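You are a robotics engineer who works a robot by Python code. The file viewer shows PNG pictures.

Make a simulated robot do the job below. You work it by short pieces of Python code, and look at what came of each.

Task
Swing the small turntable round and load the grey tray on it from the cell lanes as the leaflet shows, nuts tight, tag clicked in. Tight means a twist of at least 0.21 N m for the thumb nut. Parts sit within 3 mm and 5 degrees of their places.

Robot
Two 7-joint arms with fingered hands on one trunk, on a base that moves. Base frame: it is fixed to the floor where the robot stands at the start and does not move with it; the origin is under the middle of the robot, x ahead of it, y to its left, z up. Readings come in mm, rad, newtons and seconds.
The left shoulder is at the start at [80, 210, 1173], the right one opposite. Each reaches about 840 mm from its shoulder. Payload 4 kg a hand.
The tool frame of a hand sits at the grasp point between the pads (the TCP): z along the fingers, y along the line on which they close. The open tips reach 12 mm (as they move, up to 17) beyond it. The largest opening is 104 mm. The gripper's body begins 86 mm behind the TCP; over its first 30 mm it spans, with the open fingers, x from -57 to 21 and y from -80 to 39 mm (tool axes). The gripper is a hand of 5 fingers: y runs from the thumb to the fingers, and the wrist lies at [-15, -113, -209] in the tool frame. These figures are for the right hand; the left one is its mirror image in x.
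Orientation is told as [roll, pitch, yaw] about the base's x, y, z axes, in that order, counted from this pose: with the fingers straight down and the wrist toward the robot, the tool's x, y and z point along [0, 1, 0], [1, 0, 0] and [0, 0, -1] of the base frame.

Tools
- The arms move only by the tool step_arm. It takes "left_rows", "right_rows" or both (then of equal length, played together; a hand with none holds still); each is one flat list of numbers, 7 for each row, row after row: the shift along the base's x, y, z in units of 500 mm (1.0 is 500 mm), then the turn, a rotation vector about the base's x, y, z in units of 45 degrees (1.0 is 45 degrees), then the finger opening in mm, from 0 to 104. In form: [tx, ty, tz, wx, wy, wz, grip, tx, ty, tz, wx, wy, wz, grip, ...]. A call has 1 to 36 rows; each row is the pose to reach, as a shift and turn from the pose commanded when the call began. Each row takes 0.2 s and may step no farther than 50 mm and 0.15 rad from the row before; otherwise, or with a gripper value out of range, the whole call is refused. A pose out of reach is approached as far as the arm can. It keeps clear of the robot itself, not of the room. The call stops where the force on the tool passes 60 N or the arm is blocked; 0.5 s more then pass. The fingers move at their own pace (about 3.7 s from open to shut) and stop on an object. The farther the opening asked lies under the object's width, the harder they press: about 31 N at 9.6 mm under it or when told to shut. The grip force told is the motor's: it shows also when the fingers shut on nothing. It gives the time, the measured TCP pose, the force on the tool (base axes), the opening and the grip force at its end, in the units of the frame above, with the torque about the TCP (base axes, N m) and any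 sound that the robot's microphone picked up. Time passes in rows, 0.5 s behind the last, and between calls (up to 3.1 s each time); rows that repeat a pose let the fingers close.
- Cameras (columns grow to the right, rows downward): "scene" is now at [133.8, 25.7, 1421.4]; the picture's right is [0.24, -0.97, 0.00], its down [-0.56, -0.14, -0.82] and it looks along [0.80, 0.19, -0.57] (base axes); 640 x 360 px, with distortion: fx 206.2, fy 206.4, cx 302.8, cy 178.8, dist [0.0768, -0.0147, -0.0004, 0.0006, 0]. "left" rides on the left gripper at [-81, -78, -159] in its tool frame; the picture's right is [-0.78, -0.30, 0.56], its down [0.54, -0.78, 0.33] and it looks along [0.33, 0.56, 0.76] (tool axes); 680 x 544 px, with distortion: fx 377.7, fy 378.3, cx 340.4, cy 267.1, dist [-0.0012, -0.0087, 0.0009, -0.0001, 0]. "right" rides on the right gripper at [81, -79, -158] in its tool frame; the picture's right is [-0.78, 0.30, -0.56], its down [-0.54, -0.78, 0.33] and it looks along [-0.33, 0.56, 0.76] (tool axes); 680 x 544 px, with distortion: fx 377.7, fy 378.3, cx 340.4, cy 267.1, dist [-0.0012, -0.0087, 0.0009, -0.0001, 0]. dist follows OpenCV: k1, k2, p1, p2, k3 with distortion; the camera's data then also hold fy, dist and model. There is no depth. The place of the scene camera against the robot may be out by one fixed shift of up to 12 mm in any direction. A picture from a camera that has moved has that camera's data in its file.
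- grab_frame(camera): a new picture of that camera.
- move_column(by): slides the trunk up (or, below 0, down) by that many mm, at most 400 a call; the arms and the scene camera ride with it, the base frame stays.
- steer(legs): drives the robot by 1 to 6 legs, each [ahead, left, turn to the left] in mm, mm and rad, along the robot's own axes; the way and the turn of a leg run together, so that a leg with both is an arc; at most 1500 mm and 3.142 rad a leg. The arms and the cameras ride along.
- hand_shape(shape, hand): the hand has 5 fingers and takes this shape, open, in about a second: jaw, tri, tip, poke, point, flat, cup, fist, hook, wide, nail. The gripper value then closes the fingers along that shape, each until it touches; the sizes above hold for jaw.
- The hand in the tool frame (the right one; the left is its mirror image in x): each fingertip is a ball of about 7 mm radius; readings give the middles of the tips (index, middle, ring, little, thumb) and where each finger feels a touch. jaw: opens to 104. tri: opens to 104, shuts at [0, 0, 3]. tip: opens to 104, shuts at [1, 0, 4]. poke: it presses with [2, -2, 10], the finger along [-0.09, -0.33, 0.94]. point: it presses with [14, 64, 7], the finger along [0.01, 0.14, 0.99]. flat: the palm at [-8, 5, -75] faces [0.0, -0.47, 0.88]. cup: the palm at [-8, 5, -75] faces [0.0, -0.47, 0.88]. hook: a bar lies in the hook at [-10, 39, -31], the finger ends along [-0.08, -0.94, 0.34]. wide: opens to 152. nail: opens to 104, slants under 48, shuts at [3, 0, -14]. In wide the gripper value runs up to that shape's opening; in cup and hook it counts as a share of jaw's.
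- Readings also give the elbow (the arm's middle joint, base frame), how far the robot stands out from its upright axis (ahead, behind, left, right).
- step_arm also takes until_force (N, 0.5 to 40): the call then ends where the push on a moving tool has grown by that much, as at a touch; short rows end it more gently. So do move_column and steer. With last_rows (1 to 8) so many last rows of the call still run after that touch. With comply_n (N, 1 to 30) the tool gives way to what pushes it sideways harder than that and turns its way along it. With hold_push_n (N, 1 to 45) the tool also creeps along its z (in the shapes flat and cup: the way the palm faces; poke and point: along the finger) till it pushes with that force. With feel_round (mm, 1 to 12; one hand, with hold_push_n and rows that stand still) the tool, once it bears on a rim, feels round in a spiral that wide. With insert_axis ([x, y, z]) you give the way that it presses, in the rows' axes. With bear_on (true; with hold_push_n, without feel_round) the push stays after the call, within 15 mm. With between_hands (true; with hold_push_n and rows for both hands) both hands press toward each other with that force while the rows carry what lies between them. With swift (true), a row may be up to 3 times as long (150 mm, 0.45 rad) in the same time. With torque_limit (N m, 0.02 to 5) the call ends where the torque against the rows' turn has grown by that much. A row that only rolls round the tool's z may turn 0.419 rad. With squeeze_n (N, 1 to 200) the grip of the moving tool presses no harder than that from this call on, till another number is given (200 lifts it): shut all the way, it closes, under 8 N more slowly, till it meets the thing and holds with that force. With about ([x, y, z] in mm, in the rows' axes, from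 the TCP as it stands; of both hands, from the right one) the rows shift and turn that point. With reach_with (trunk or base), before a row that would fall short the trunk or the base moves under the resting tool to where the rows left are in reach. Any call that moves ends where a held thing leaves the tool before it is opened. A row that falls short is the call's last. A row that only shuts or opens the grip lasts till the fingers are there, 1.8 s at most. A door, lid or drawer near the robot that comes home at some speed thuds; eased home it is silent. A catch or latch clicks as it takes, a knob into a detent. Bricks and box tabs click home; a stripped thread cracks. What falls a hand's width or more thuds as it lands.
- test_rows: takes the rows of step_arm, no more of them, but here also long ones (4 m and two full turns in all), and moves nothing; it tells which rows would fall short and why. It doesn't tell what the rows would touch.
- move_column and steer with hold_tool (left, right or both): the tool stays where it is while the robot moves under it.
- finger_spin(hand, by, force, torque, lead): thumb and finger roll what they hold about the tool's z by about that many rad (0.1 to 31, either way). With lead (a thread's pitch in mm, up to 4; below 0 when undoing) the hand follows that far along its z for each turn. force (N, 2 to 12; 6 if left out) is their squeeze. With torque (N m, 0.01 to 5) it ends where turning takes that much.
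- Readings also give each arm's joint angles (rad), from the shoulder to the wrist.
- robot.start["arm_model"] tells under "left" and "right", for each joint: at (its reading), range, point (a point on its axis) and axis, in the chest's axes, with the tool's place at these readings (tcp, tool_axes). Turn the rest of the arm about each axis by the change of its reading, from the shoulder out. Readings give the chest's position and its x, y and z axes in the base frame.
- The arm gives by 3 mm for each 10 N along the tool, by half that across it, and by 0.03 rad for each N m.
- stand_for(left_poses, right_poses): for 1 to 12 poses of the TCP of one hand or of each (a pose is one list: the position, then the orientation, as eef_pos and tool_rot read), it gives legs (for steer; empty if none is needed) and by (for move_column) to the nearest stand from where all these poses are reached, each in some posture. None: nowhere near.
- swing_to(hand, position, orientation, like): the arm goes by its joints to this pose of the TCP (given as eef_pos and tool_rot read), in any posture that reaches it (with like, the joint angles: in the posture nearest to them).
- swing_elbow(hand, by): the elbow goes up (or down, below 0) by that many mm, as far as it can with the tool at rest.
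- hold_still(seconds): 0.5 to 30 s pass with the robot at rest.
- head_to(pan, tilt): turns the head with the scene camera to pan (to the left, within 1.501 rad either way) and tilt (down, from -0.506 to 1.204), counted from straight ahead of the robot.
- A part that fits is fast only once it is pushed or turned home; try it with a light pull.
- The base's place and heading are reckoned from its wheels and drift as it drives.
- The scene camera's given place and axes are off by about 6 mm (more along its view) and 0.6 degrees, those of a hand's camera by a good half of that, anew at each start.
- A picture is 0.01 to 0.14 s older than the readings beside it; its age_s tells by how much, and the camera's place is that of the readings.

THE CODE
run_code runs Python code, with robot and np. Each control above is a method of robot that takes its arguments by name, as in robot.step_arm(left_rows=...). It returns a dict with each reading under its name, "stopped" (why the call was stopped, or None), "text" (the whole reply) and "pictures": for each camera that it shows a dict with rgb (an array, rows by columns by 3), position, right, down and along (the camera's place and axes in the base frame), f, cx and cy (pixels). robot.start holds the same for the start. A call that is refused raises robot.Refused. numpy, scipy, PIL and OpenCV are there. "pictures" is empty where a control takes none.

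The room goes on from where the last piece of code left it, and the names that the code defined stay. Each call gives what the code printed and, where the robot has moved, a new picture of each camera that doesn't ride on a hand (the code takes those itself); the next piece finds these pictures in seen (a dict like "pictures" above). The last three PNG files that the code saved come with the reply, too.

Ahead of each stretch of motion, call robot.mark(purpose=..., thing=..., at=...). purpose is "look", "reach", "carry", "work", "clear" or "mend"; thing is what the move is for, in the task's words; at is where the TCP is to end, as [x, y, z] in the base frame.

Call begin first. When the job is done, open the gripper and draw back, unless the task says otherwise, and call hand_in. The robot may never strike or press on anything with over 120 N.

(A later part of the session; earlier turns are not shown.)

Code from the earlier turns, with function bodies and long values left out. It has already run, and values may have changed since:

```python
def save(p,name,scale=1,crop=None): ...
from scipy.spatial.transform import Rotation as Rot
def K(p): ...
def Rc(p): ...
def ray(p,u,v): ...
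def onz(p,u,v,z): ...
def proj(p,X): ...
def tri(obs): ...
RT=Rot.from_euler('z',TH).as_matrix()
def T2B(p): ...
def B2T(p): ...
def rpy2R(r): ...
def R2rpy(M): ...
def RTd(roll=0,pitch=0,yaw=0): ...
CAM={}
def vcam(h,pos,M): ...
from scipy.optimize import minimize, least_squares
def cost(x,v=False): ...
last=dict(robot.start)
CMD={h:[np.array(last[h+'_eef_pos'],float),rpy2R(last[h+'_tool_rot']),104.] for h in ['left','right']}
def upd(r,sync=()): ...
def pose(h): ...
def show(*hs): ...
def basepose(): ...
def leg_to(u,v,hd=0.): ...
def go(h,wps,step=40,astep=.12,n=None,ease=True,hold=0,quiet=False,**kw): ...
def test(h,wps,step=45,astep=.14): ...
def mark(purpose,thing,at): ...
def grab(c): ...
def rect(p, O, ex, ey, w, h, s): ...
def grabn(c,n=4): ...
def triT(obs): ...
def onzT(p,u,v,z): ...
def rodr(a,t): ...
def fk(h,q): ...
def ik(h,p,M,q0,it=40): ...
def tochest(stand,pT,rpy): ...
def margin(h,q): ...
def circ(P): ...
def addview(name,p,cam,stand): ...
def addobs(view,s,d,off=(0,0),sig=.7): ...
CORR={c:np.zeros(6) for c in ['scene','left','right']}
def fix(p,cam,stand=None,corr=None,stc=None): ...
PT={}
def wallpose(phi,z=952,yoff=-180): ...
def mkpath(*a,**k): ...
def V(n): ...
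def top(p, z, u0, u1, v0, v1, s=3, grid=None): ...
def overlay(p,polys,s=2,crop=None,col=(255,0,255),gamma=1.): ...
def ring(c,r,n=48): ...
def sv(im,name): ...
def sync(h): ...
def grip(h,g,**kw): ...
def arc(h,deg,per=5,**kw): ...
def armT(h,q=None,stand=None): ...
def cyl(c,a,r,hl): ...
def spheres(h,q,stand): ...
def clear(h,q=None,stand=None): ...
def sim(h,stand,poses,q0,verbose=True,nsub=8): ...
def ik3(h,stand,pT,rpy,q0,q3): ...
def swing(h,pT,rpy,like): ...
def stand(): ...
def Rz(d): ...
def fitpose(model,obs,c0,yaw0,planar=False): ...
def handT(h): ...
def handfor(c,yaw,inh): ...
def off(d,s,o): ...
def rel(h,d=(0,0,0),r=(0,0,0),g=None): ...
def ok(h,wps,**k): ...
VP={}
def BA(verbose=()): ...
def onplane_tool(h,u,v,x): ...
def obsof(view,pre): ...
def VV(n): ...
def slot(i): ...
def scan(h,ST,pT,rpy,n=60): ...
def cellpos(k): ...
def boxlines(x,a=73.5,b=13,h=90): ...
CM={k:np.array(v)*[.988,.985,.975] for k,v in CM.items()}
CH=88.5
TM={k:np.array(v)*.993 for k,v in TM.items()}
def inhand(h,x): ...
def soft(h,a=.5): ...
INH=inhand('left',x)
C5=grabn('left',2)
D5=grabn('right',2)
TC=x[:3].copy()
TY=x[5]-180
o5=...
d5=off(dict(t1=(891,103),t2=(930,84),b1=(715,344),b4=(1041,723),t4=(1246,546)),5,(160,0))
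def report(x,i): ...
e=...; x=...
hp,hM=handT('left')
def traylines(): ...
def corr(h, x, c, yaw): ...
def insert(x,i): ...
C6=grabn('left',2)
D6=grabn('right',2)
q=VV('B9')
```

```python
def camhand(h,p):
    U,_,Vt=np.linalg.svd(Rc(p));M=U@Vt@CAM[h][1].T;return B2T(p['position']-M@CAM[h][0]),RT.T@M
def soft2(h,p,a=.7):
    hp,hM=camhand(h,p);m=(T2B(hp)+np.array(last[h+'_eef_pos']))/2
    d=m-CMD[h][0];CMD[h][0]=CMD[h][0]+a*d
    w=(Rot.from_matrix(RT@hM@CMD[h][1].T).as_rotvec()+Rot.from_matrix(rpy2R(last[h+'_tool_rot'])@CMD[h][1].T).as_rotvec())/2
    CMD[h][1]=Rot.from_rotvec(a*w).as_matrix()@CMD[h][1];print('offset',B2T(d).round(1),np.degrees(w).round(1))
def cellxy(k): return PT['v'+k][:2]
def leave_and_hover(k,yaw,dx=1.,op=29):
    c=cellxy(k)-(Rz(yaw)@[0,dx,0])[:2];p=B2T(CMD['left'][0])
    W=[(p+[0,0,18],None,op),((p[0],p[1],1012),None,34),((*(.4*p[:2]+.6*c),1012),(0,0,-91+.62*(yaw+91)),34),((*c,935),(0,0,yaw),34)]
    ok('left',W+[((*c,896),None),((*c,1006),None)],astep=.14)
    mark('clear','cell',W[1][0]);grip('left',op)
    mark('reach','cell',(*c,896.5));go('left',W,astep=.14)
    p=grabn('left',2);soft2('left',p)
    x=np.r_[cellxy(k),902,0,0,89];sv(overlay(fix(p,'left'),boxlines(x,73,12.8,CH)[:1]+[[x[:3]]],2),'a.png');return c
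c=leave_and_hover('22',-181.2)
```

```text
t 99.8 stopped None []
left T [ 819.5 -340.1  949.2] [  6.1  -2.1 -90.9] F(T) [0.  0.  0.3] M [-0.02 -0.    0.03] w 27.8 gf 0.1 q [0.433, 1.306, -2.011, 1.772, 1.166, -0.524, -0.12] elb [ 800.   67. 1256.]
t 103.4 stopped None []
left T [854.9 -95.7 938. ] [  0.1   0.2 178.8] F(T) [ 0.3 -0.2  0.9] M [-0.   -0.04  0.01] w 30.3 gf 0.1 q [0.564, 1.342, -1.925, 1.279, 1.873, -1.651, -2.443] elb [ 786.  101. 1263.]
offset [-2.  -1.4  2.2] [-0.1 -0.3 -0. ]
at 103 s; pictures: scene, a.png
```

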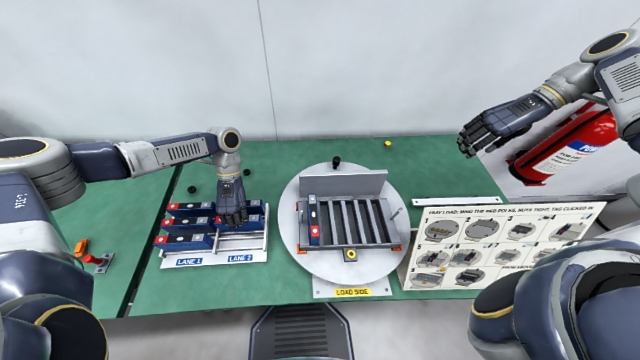

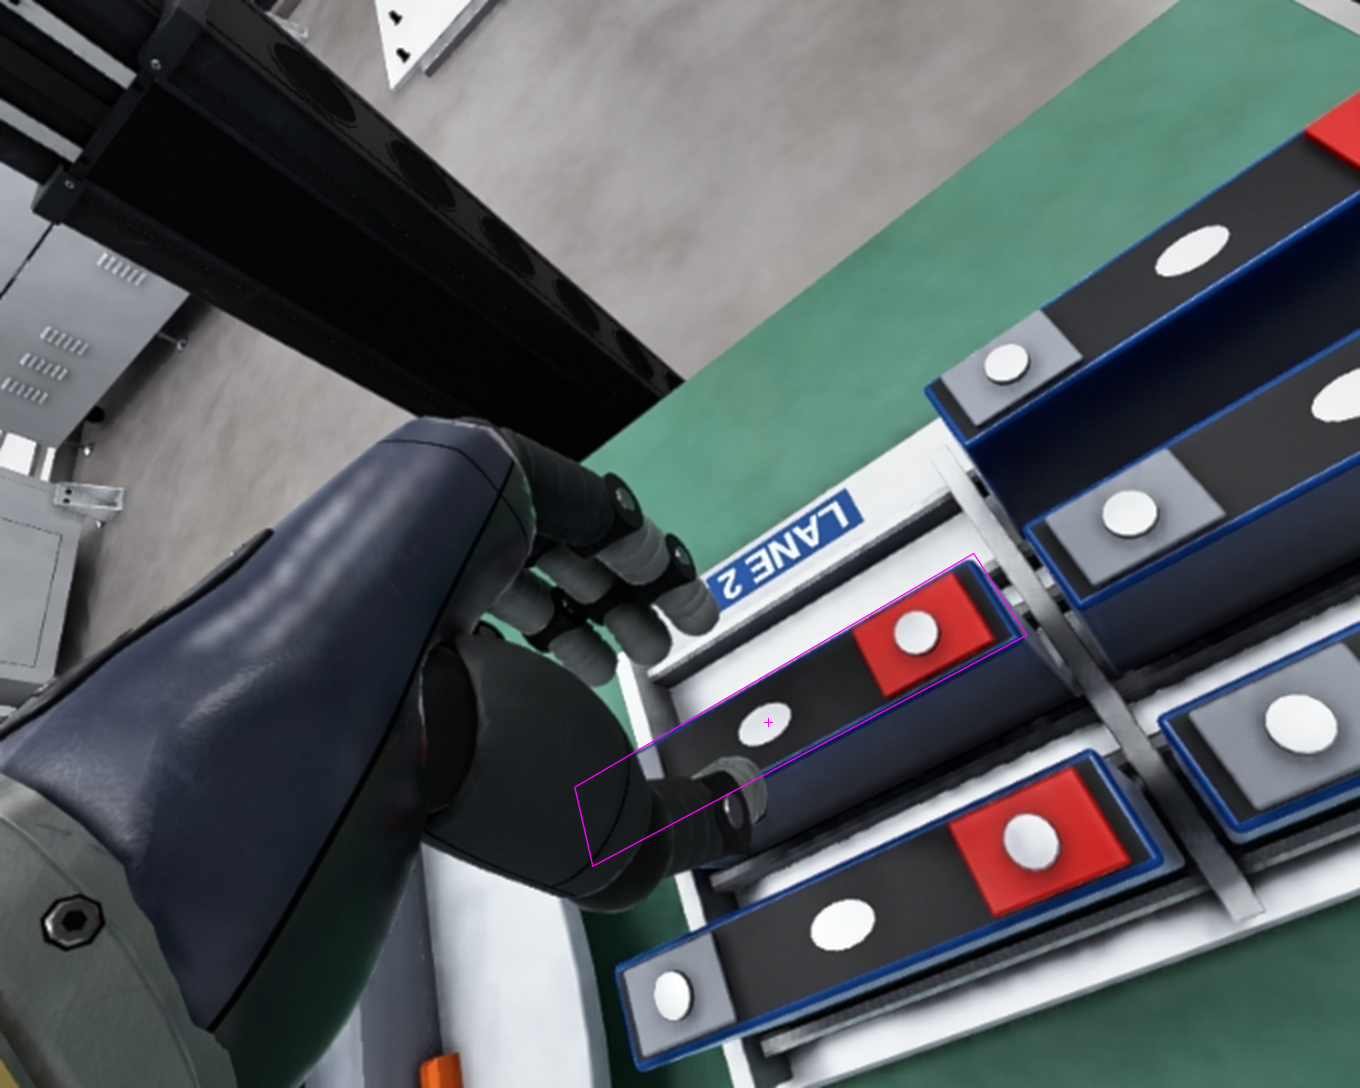

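```python
def pick_and_hover(c,yaw,i,dx=1.,z=896.5,roll=0.):
    CMD['left'][2]=35.5
    go('left',[((*c,z),(0,0,yaw),35.5)],step=20)
    grip('left',0,hold=1)
    if sum(t is not None for t in last['left_touch'])<4: raise RuntimeError('weak grip')
    s=slot(i)+[-dx+.5,-1.0]
    mark('carry','cell',(*s,950))
    W=[((*c,950),None),((*c,1006),None),((*(.6*c+.4*slot(1)),1088),(0,0,yaw+.5*(-91-yaw))),((s[0],s[1]+3,1088),(roll,-1.6,-91)),((*s,992),(roll,-1.6,-91))]
    ok('left',W,step=40,astep=.12);go('left',W,step=40,astep=.12)
    global C5,D5
    C5=grabn('left',2);save(C5,'a.png',2);D5=grabn('right',2);save(D5,'b.png',5,(160,0,460,280))
pick_and_hover(c,-181.2,2)
```

```text
t 104.5 stopped None []
left T [855.2 -93.9 896.3] [  0.   -0.1 178.8] F(T) [ 0.3  0.2 -0.3] M [-0.04  0.02 -0.01] w 31.9 gf 0.2 q [0.534, 1.253, -1.95, 1.178, 1.815, -1.613, -2.498] elb [ 783.   87. 1238.]
t 105.8 stopped None []
left T [855.1 -93.8 896.5] [  0.1   0.  178.5] F(T) [ 0.1 -0.4  0.2] M [-0.02  0.02 -0.18] w 16.5 gf 31.0 q [0.532, 1.255, -1.951, 1.178, 1.813, -1.614, -2.501] elb [ 783.   87. 1238.]
   left_touch [[-5.5, 13.0, 4.4], [10.7, 12.7, 3.9], [27.0, 12.3, 1.4], None, [0.0, -13.7, 2.8]]
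t 110.4 stopped None []
left T [ 828.8 -382.   992.1] [  0.2  -1.4 -91.1] F(T) [ 0.4 -0.2 -9. ] M [-0.04  0.    0.02] w 15.0 gf 31.4 q [0.192, 1.618, -2.068, 1.662, 1.761, -0.408, -0.272] elb [ 837.    2. 1342.]
   left_touch [[-7.9, 13.0, 4.8], [11.5, 12.8, 3.9], [26.8, 12.3, 1.0], None, [0.2, -13.9, 2.5]]
at 110 s; pictures: scene, a.png, b.png
```

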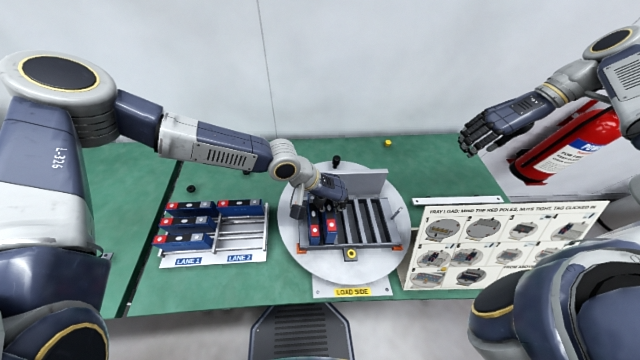

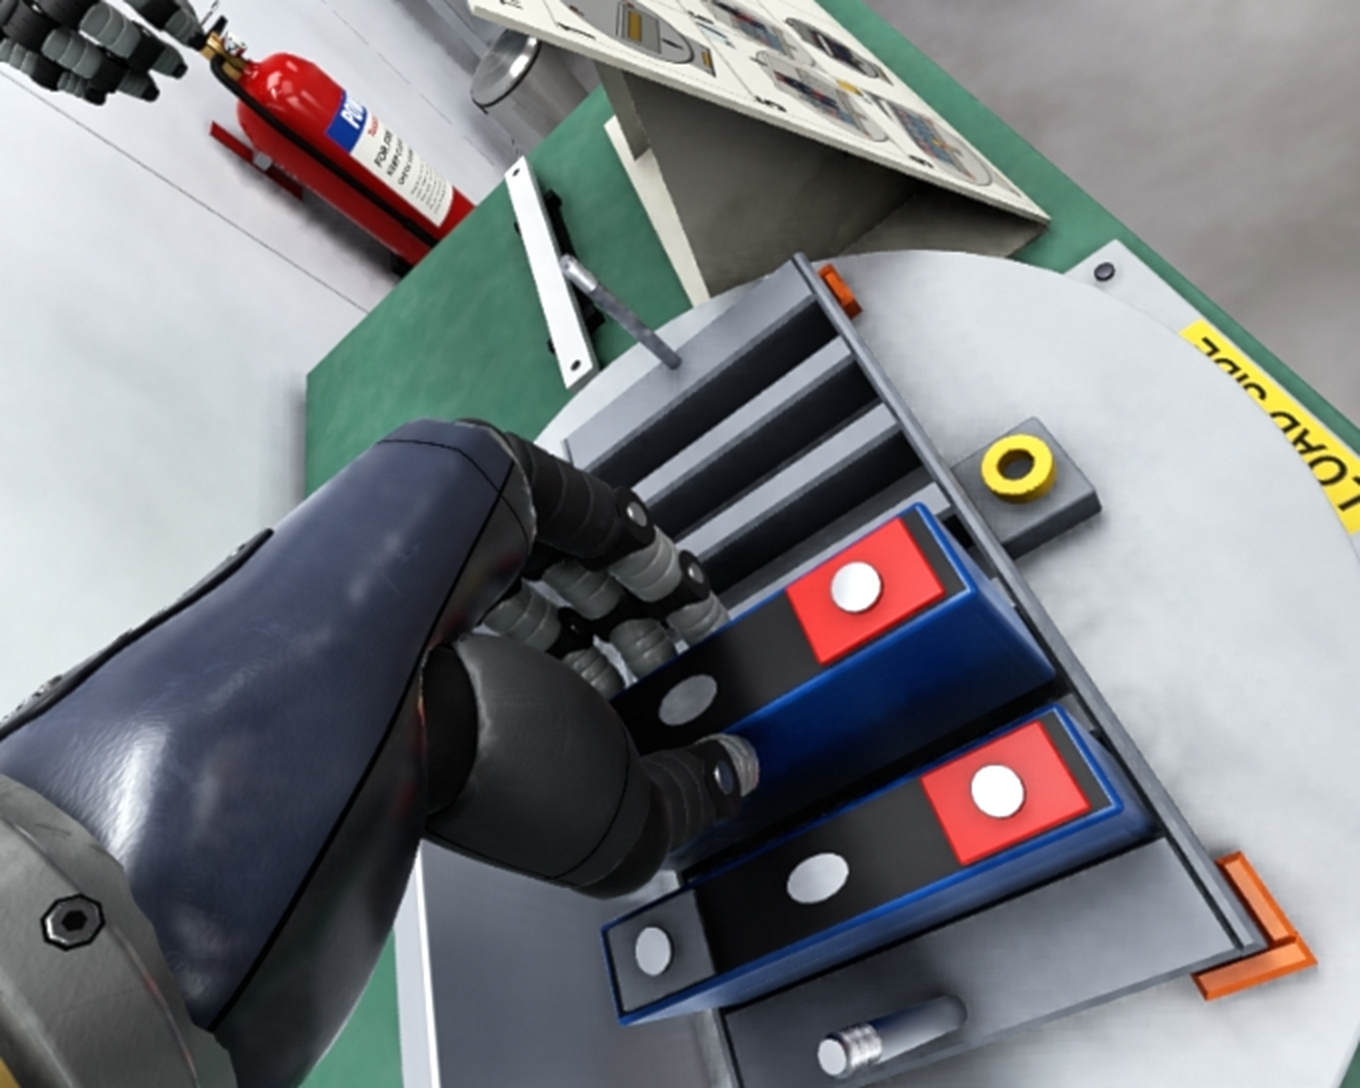

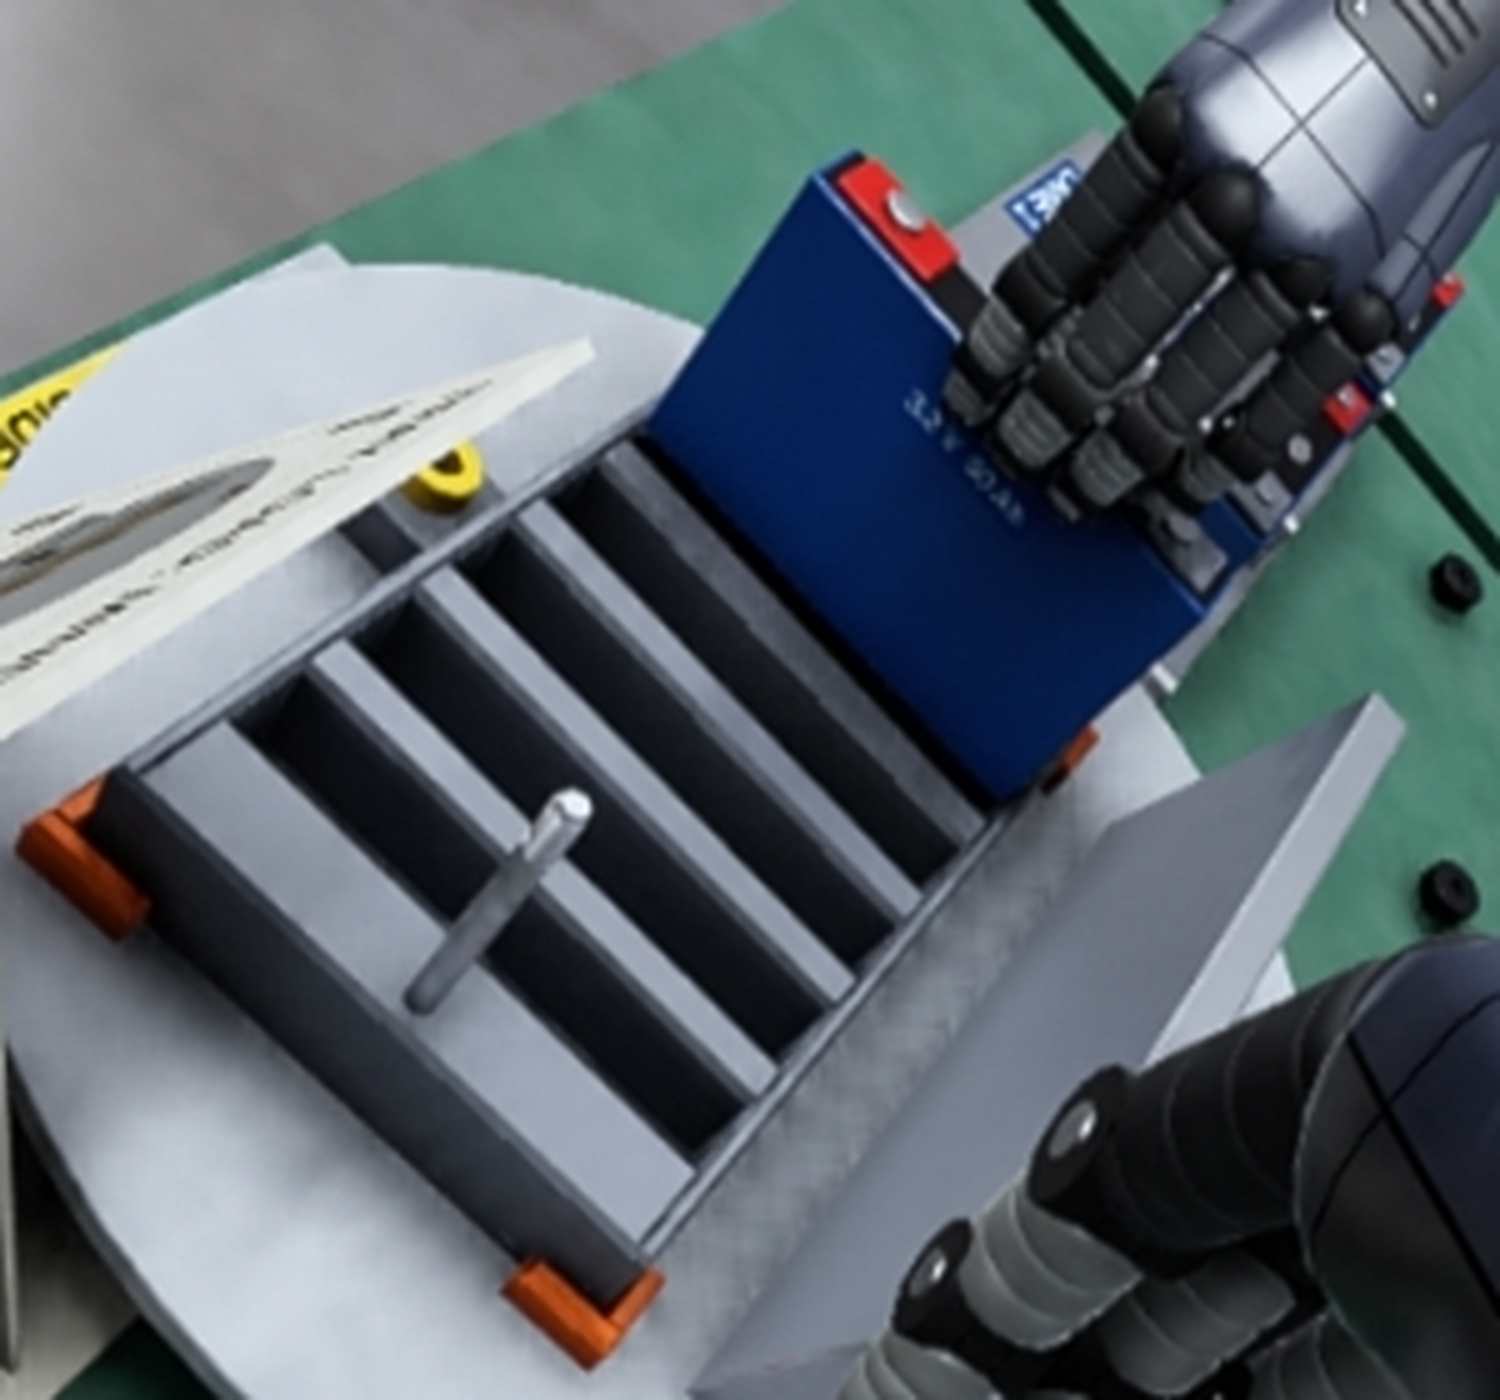

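```python
def WP(k): return Rz(180+TY)@TM[k]+TC if k in TM else PT[k]
def reg(p,cam,s,d,o=(0,0)):
    X=T2B([WP(k) for k in d]);uv=(np.array(list(d.values()))+.5)/s-.5+o
    f=lambda x:np.r_[((proj(fix(p,cam,None,CORR[cam]+x),X)-uv)/.6).ravel(),x/[1.2,1.2,1.2,3,3,3]]
    r=least_squares(f,np.zeros(6),loss='soft_l1');print('reg',cam,r.x.round(1),np.sqrt((r.fun[:-6]**2).mean()).round(2))
    return fix(p,cam,None,CORR[cam]+r.x)
TM['sock']=np.array([101.3,0,21.5])
qL=reg(C5,'left',2,dict(stR=(832,1058),stL=(568,262),sock=(1016,463),trBL=(800,252),r1a=(840,334),r1b=(854,353),r2a=(882,402),r2b=(899,425),r3a=(933,482),r3b=(951,508),scR=(1104,271),hL=(575,365)))
qR=reg(D5,'right',5,dict(stL=(573,803),nut1=(1448,892),nut2=(1455,583),r1a=(311,657),r1b=(341,639),r1c=(756,1098),r1d=(780,1066),r3b=(541,497),r3d=(925,893),r3a=(517,513),r3c=(903,917)),(160,0))
o5=dict(v=(688,700),p=(857,586),q1=(788,592),q2=(902,517),q3=(946,595),q4=(822,666),t1=(920,502),t2=(977,585),b2=(1057,676))
d5=off(dict(t1=(816,176),t2=(858,150),b1=(642,423),b4=(997,807),t4=(1204,617)),5,(160,0))
for ob in ([(qL,2,o5)],[(qL,2,o5),(qR,5,d5)]):
    x,e=fitpose(CM,ob,[*slot(2),995],179);print(e);report(x,2)
x1,e=fitpose(CM,[(qL,2,dict(v=(817,877),p=(999,789),g=(651,950),t1=(1061,705),t2=(1124,810),t3=(620,1022),t4=(599,929)))],[*slot(1),956],179,planar=.01);report(x1,1)
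```

```text
reg left [ 2.2 -0.3 -0.1 -2.8 -0.8 -1.2] 1.19
reg right [-1.6  0.2 -0.1  0.4 -1.1 -1.3] 0.54
0.7052024207775377
top-slot [-1.6  2.1] bottom-slot [-1.4  1.7] zb 907.9 ang [0.2 0.2 1.2]
1.1505056127070825
top-slot [-1.1  0.5] bottom-slot [-1.4  0.3] zb 904.9 ang [ 0.1 -0.2  0.9]
top-slot [-1.3  0.5] bottom-slot [-1.3  0.5] zb 871.0 ang [-0. -0. -0.]
at 110 s; pictures: none, as the robot has not moved
```

```python
def after(i):
    global C6,D6
    C6=grabn('left',2);save(C6,'a.png',3,(220,160,620,520));D6=grabn('right',2)
    q=dict(qR);q['rgb']=D6['rgb'];sv(overlay(q,boxlines(np.r_[slot(i),957,0,0,180+TY],72.6,12.8,CH)[:1],4,(160,0,460,280)),'b.png')
r=insert(x,2);after(2)
```

```text
t 112.1 stopped stopped in row 6 (left hand): the force on the tool changed by as much as was asked; the commanded pose now lies on the row's line, as far along as the tool got []
left T [ 831.9 -384.7  985.8] [  0.   -1.3 -91.6] F(T) [ 0.7  0.4 -4.5] M [ 0.02  0.03 -0.02] w 16.3 gf 30.5 q [0.19, 1.583, -2.058, 1.634, 1.761, -0.426, -0.305] elb [ 839.   -0. 1333.]
   left_touch [[-0.1, 14.5, 4.3], [10.2, 13.3, 4.6], [25.9, 10.4, 0.7], None, [1.1, -13.8, 3.1]]
at 112 s; pictures: scene, a.png, b.png
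```

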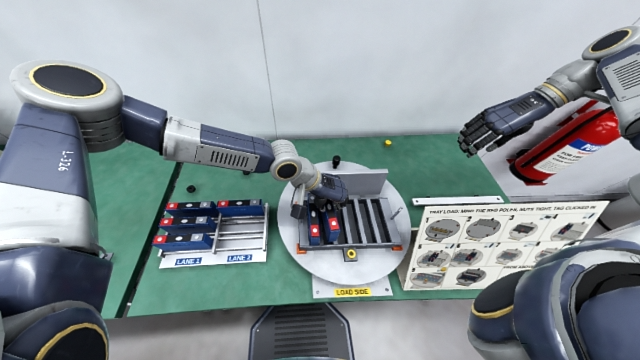

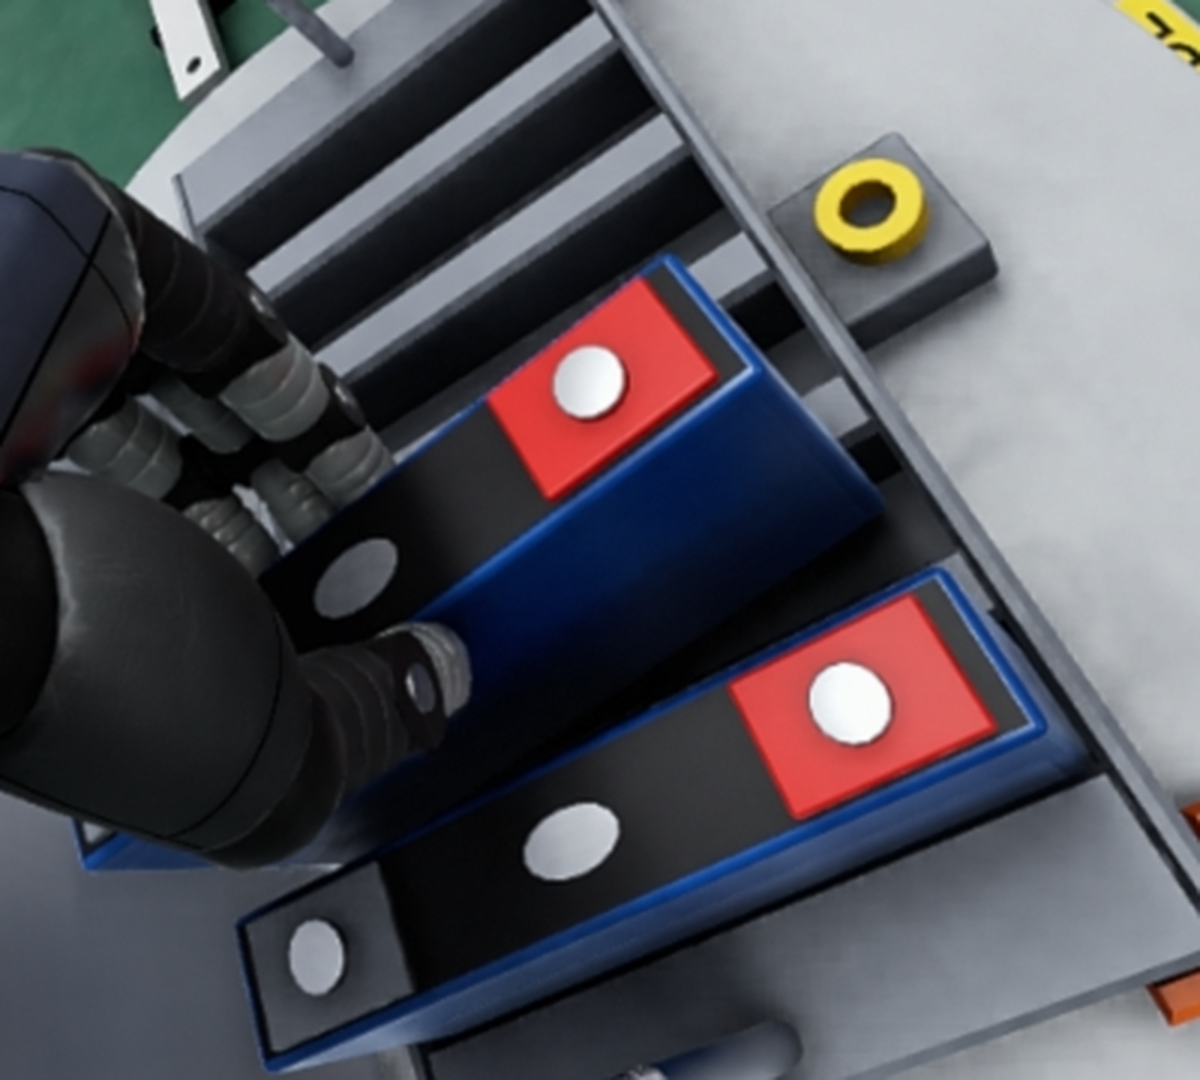

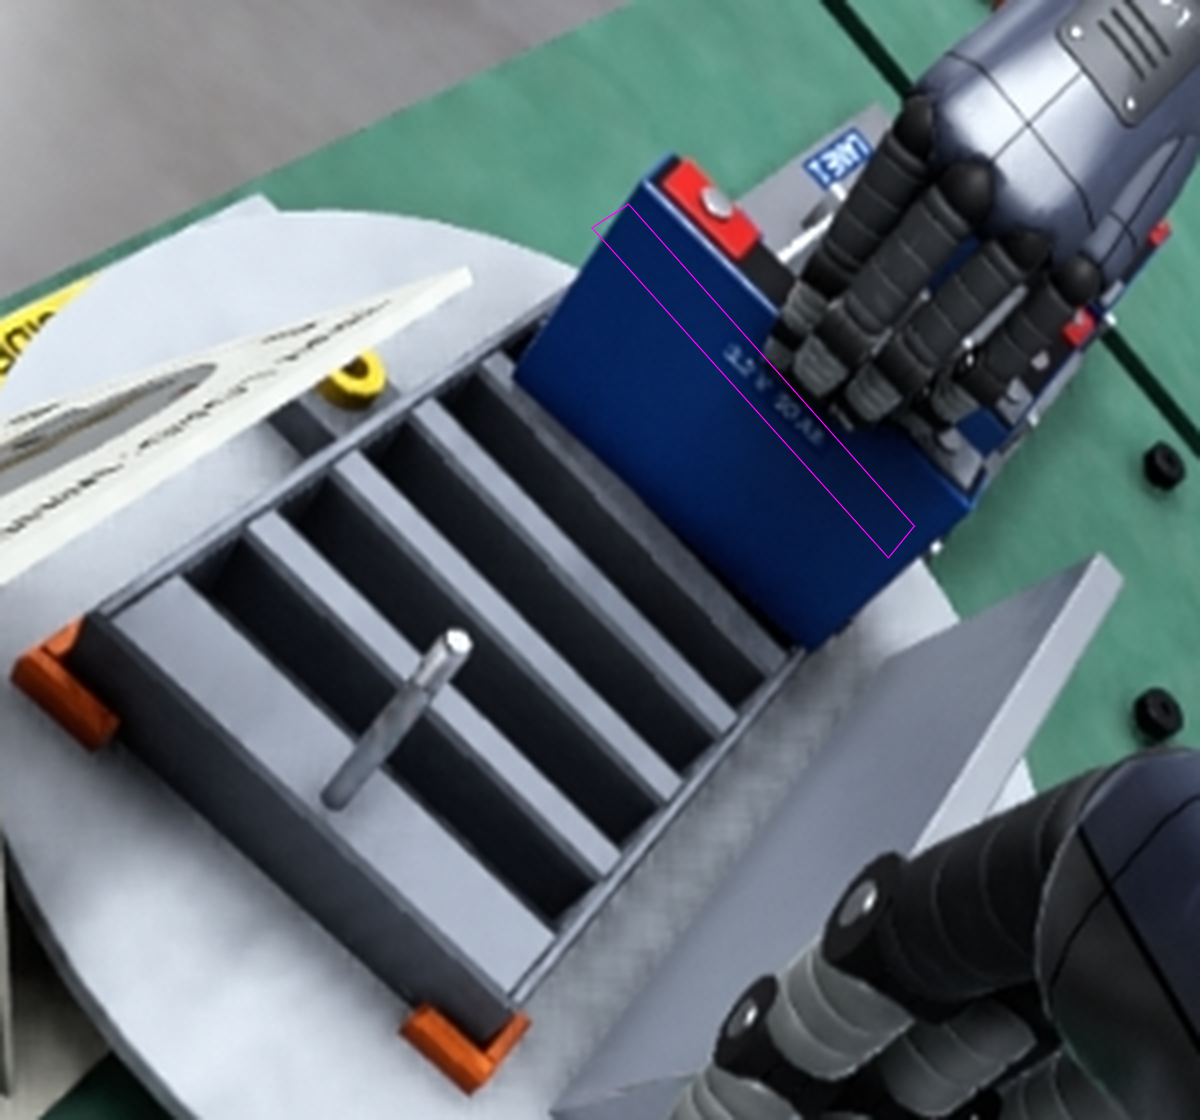

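```python
qL=reg(C6,'left',3,dict(sock=(868,205),r1b=(616,40),r2a=(661,113),r2b=(686,145),r3a=(743,233),r3b=(771,271),r4a=(839,377),r4b=(869,421),hL=(193,65)),(220,160))
qR=reg(D6,'right',4,dict(stL=(457,642),nut1=(1158,712),nut2=(1164,466),r1a=(247,525),r1b=(272,511),r1c=(603,878),r1d=(622,853),r3b=(432,397),r3d=(739,714),r3a=(412,410),r3c=(721,734)),(160,0))
o5=off(dict(v=(356,578),p=(590,381),q1=(487,399),q2=(640,276),q3=(720,376),q4=(552,503),t1=(668,254),t2=(759,369),b2=(886,513),t3=(84,867)),3,(220,160))
d5=off(dict(t1=(645,179),t2=(676,155),b1=(511,377),b4=(812,650),t4=(973,507)),4,(160,0))
for ob in ([(qL,3,o5)],[(qL,3,o5),(qR,4,d5)]):
    x,e=fitpose(CM,ob,[*slot(2),995],179);print(e);report(x,2)
R_=Rot.from_euler('xyz',x[3:],degrees=True).as_matrix()
print([(R_@CM[k]+x[:3]-[*slot(2),0]).round(1) for k in('b1','b2','b3','b4')])
sv(np.hstack([top(VV('A8'),896,740,920,-420,-310,7,10),top(VV('C5'),896,740,920,-560,-450,7,10)]),'a.png')
```

```text
reg left [-0.1 -0.6 -0.6  0.1  0.9 -1.9] 0.73
reg right [-0.9  0.3 -0.4 -1.1 -0.2 -0.2] 0.49
0.579962394230927
top-slot [ 4.5 -0.7] bottom-slot [5.9 0. ] zb 901.8 ang [-0.4  0.9  7.1]
0.8695671008642294
top-slot [ 4.7 -1.1] bottom-slot [ 6.  -0.6] zb 901.1 ang [-0.2  0.9  7. ]
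[array([-64.7, -20.6, 900.7]), array([-67.3,   4.4, 900.8]), array([ 76.7,  19.5, 903. ]), array([ 79.4,  -5.6, 902.9])]
at 112 s; pictures: a.png
```

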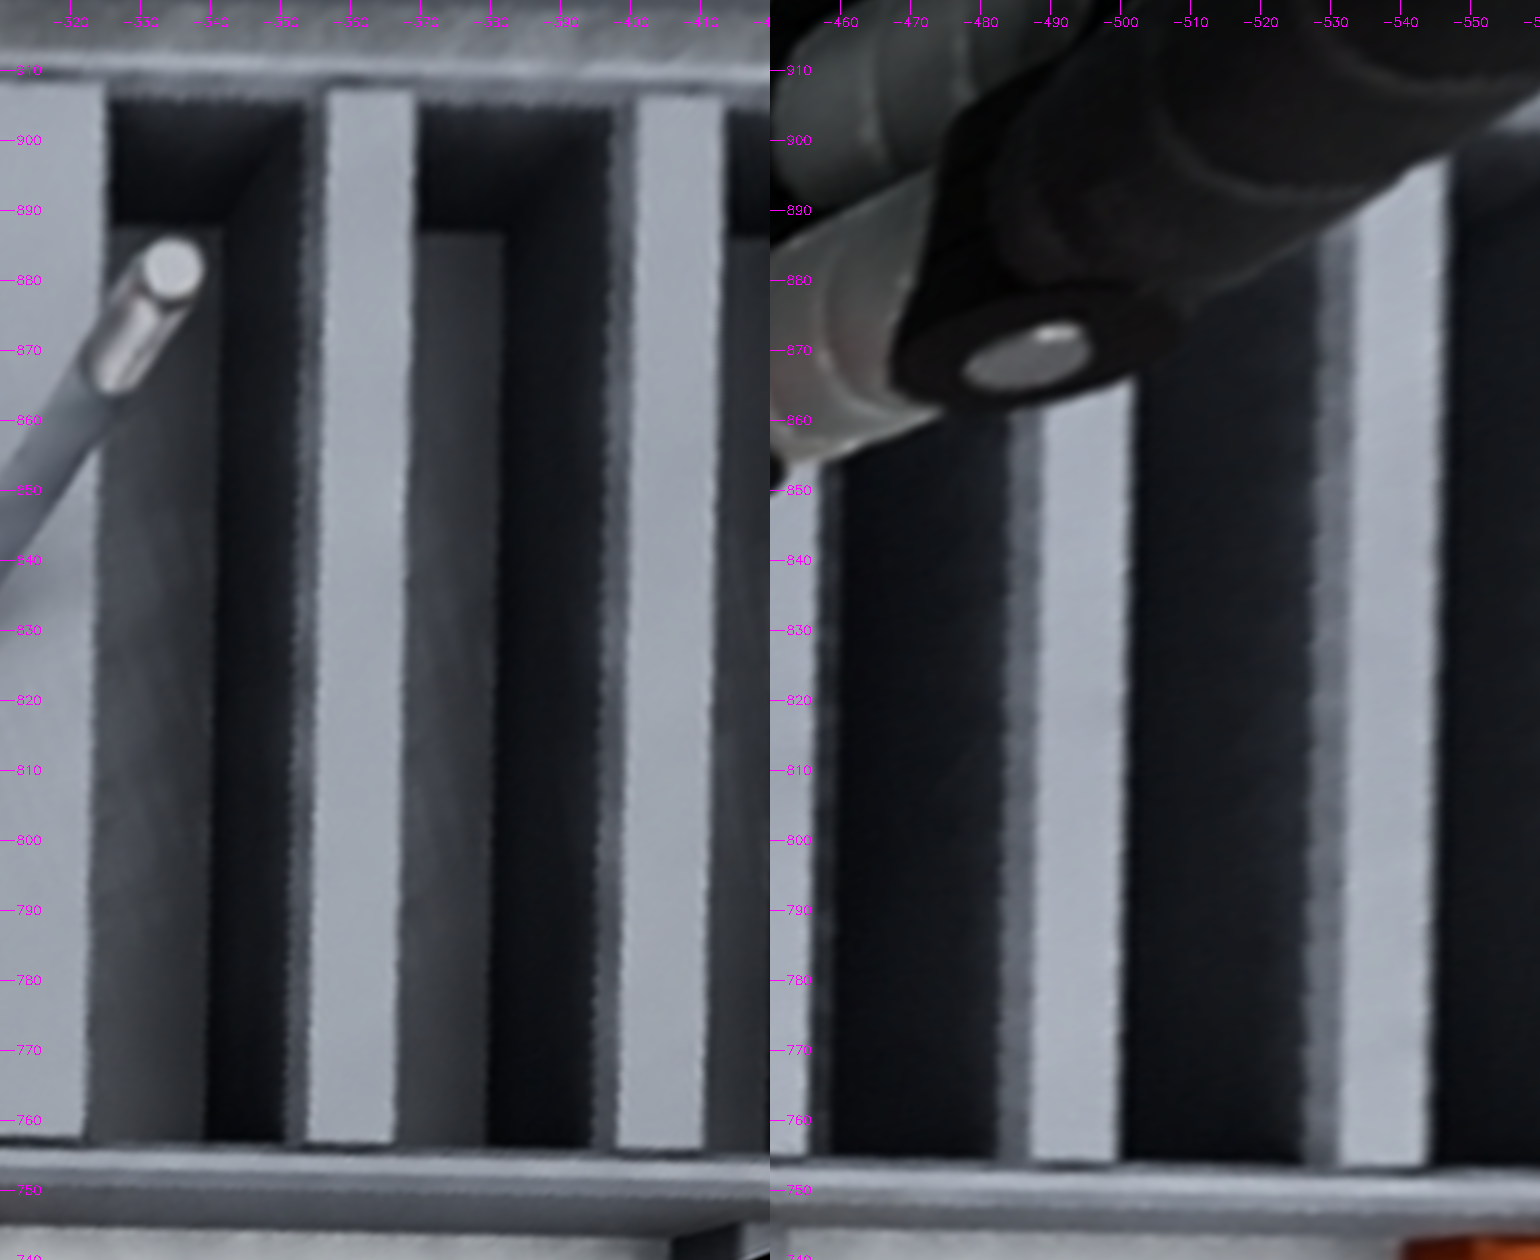

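```python
def slotb(i): return slot(i)+[-.6,0]
mark('mend','cell',(*slot(2),950))
p=B2T(CMD['left'][0]);pT,MT=corr('left',x,(*slotb(2),908+CH),180+TY)
go('left',[(p+[0,0,6],None),(pT,MT)],step=5,astep=.04)
C5=grabn('left',2);save(C5,'a.png',2);D5=grabn('right',2);save(D5,'b.png',5,(160,0,460,280));print(last['left_fingertips'])
```

```text
t 113.6 stopped None []
left T [ 825.6 -381.8  992. ] [ -0.8  -1.7 -98.9] F(T) [ 0.4  0.2 -7.4] M [ 0.01  0.03 -0.02] w 15.1 gf 31.4 q [0.232, 1.506, -1.955, 1.602, 1.871, -0.576, -0.571] elb [ 833.   15. 1309.]
   left_touch [[-6.8, 11.4, 4.2], [10.7, 13.4, 4.4], [27.5, 12.9, -0.2], None, [3.5, -15.0, 3.4]]
[[-6.9, 15.6, 3.5], [11.0, 17.0, 3.9], [27.4, 18.4, -0.3], [42.2, 13.0, -12.1], [2.5, -19.0, 2.7]]
at 114 s; pictures: scene, a.png, b.png
```

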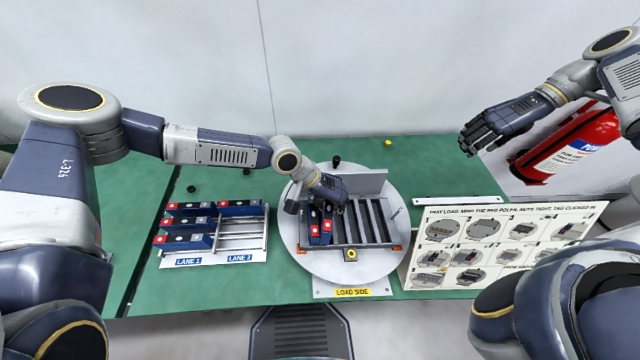

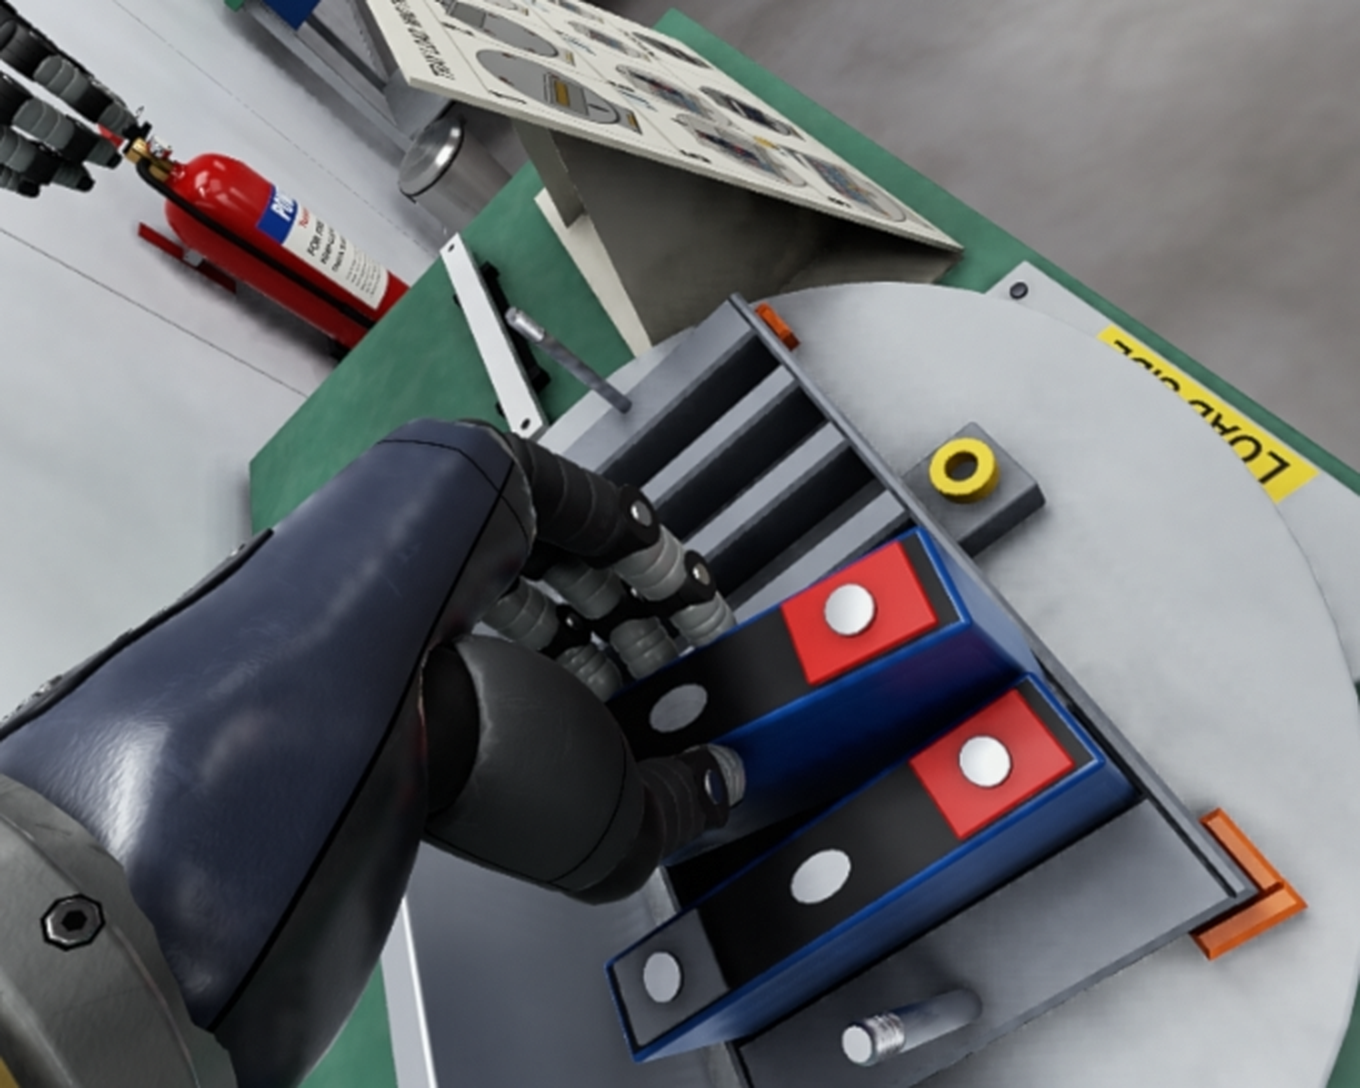

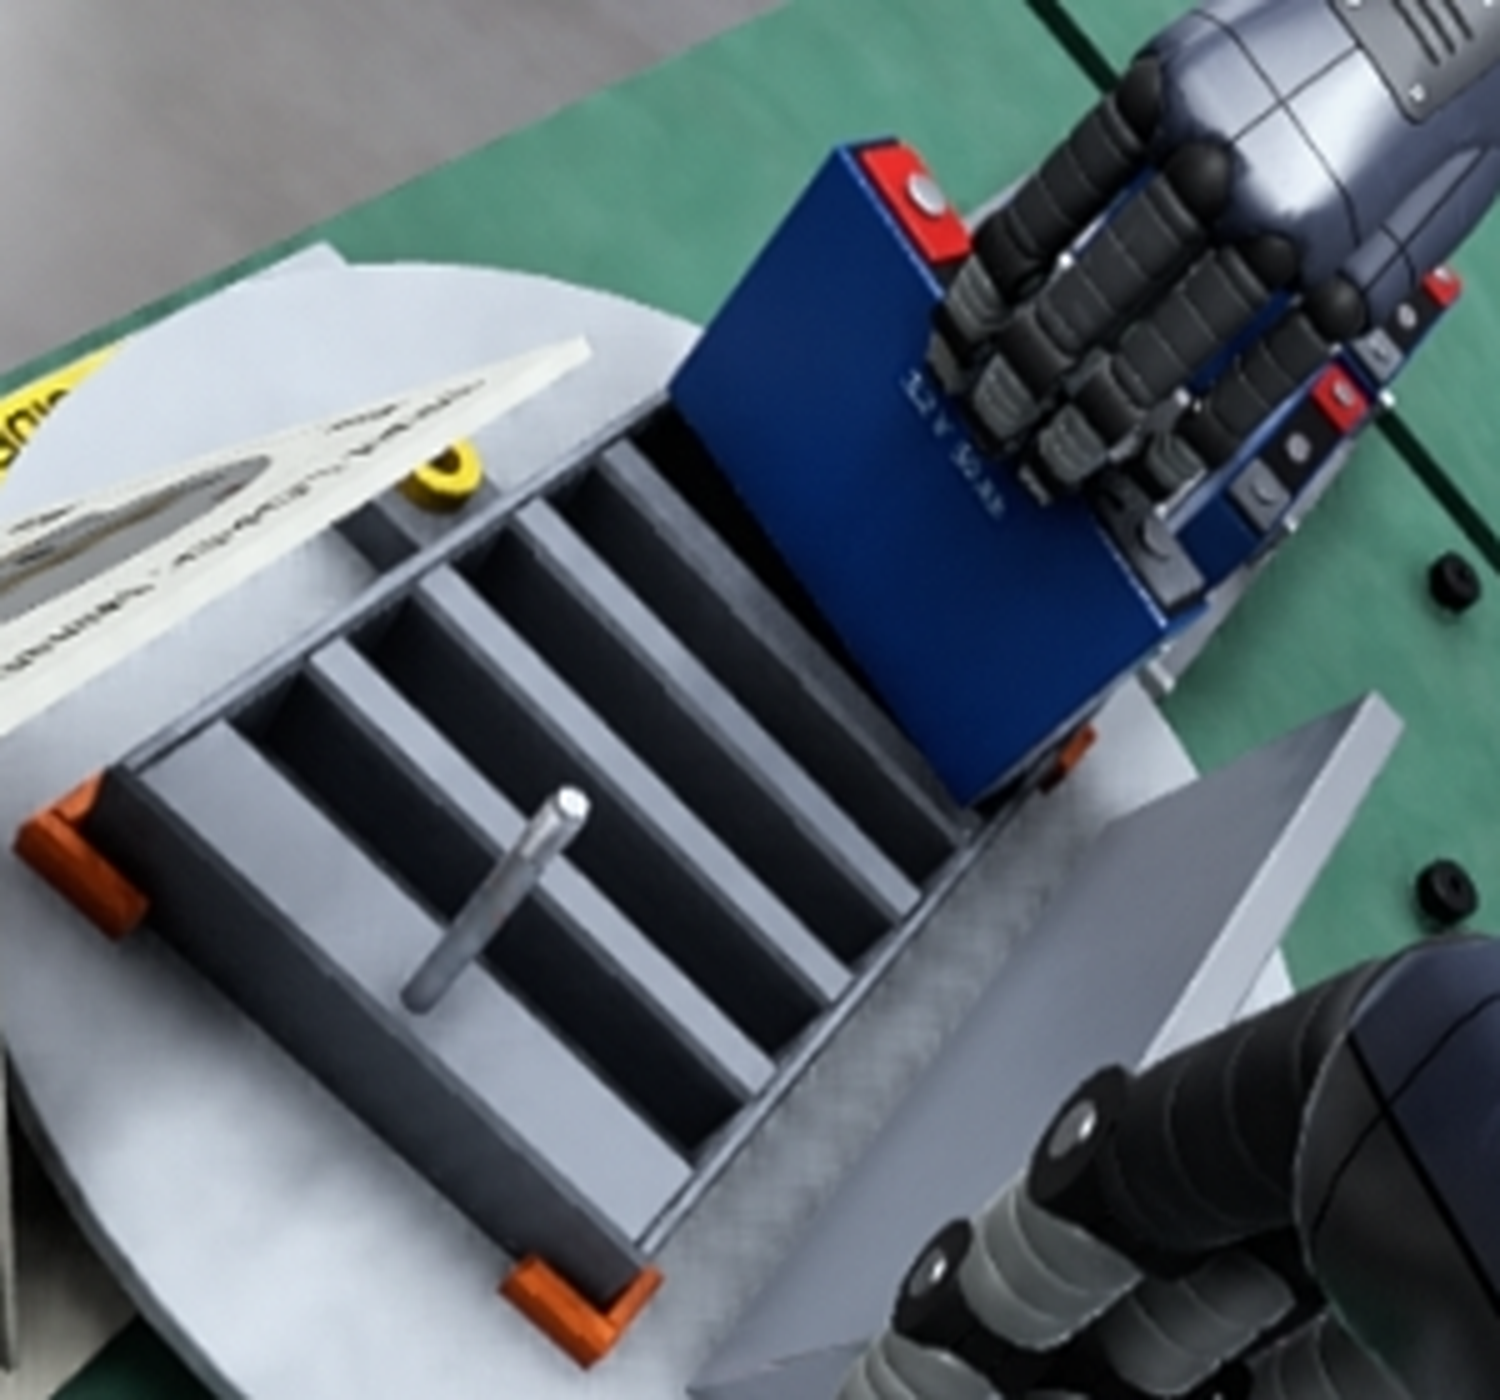

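```python
r=robot.grab_frame(camera='left');print(r['text'][:1500])
C5b=r['pictures']['left']
sv(np.hstack([overlay(C5,[],3,(260,230,520,460)),overlay(C5b,[],3,(260,230,520,460))]),'a.png')
```

```text
taken
at 114 s; pictures: a.png
```

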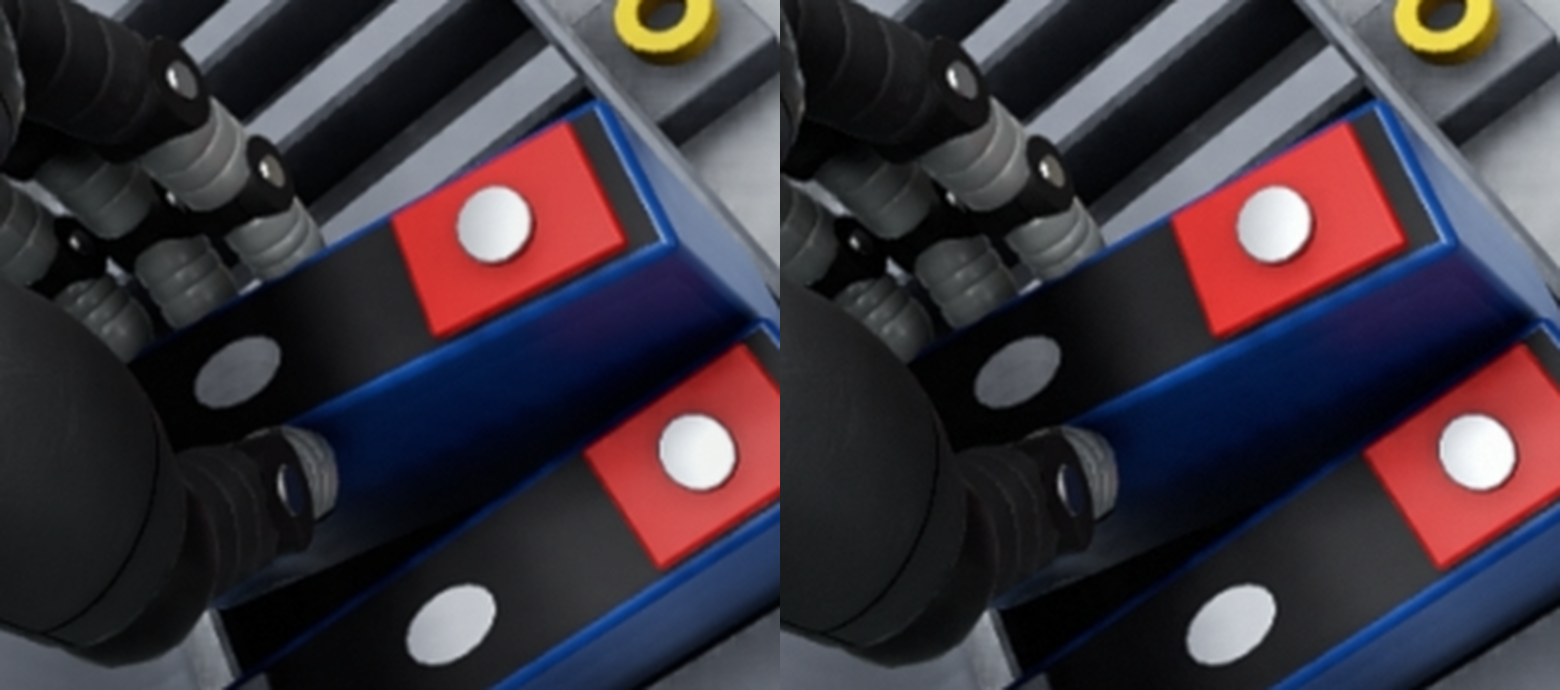

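```python
pT=np.array([*(slotb(2)+[-1.5,-.5]),992])
go('left',[(pT,(0,-1.4,-90.5))],step=5,astep=.05,squeeze_n=21);print(last['left_fingertips'])
ims=[overlay(grab('left'),[],2,(260,230,520,460))]
for i in range(2):
    upd(robot.hold_still(seconds=.5));print(last['left_fingertips'],last['left_width'],last['left_grip_force']);ims.append(overlay(grab('left'),[],2,(260,230,520,460)))
sv(np.hstack(ims),'c.png')
C5=grabn('left',2);save(C5,'a.png',2);D5=grabn('right',2);save(D5,'b.png',5,(160,0,460,280))
```

```text
t 114.8 stopped None []
left T [ 826.7 -379.8  990.6] [  0.1  -1.4 -90.9] F(T) [-0.1 -0.1 -8.2] M [-0.03  0.03 -0.04] w 16.6 gf 21.2 q [0.201, 1.599, -2.066, 1.667, 1.717, -0.41, -0.243] elb [ 833.    5. 1340.]
   left_touch [[-6.3, 14.1, 3.8], [11.1, 12.4, 4.6], [27.2, 10.8, -0.5], None, [1.2, -14.0, 3.3]]
[[-5.6, 18.7, 5.0], [11.0, 17.0, 3.9], [27.3, 16.7, 0.2], [42.2, 13.0, -12.1], [0.3, -19.1, 3.0]]
[[-5.6, 16.8, 5.2], [11.0, 17.0, 3.9], [27.3, 16.7, 0.2], [42.2, 13.0, -12.1], [0.3, -19.1, 3.0]] 16.0 20.6
[[-5.6, 16.8, 5.2], [11.0, 17.0, 3.9], [27.3, 16.7, 0.2], [42.2, 13.0, -12.1], [0.3, -19.1, 3.0]] 16.0 20.7
at 116 s; pictures: scene, c.png, a.png, b.png
```

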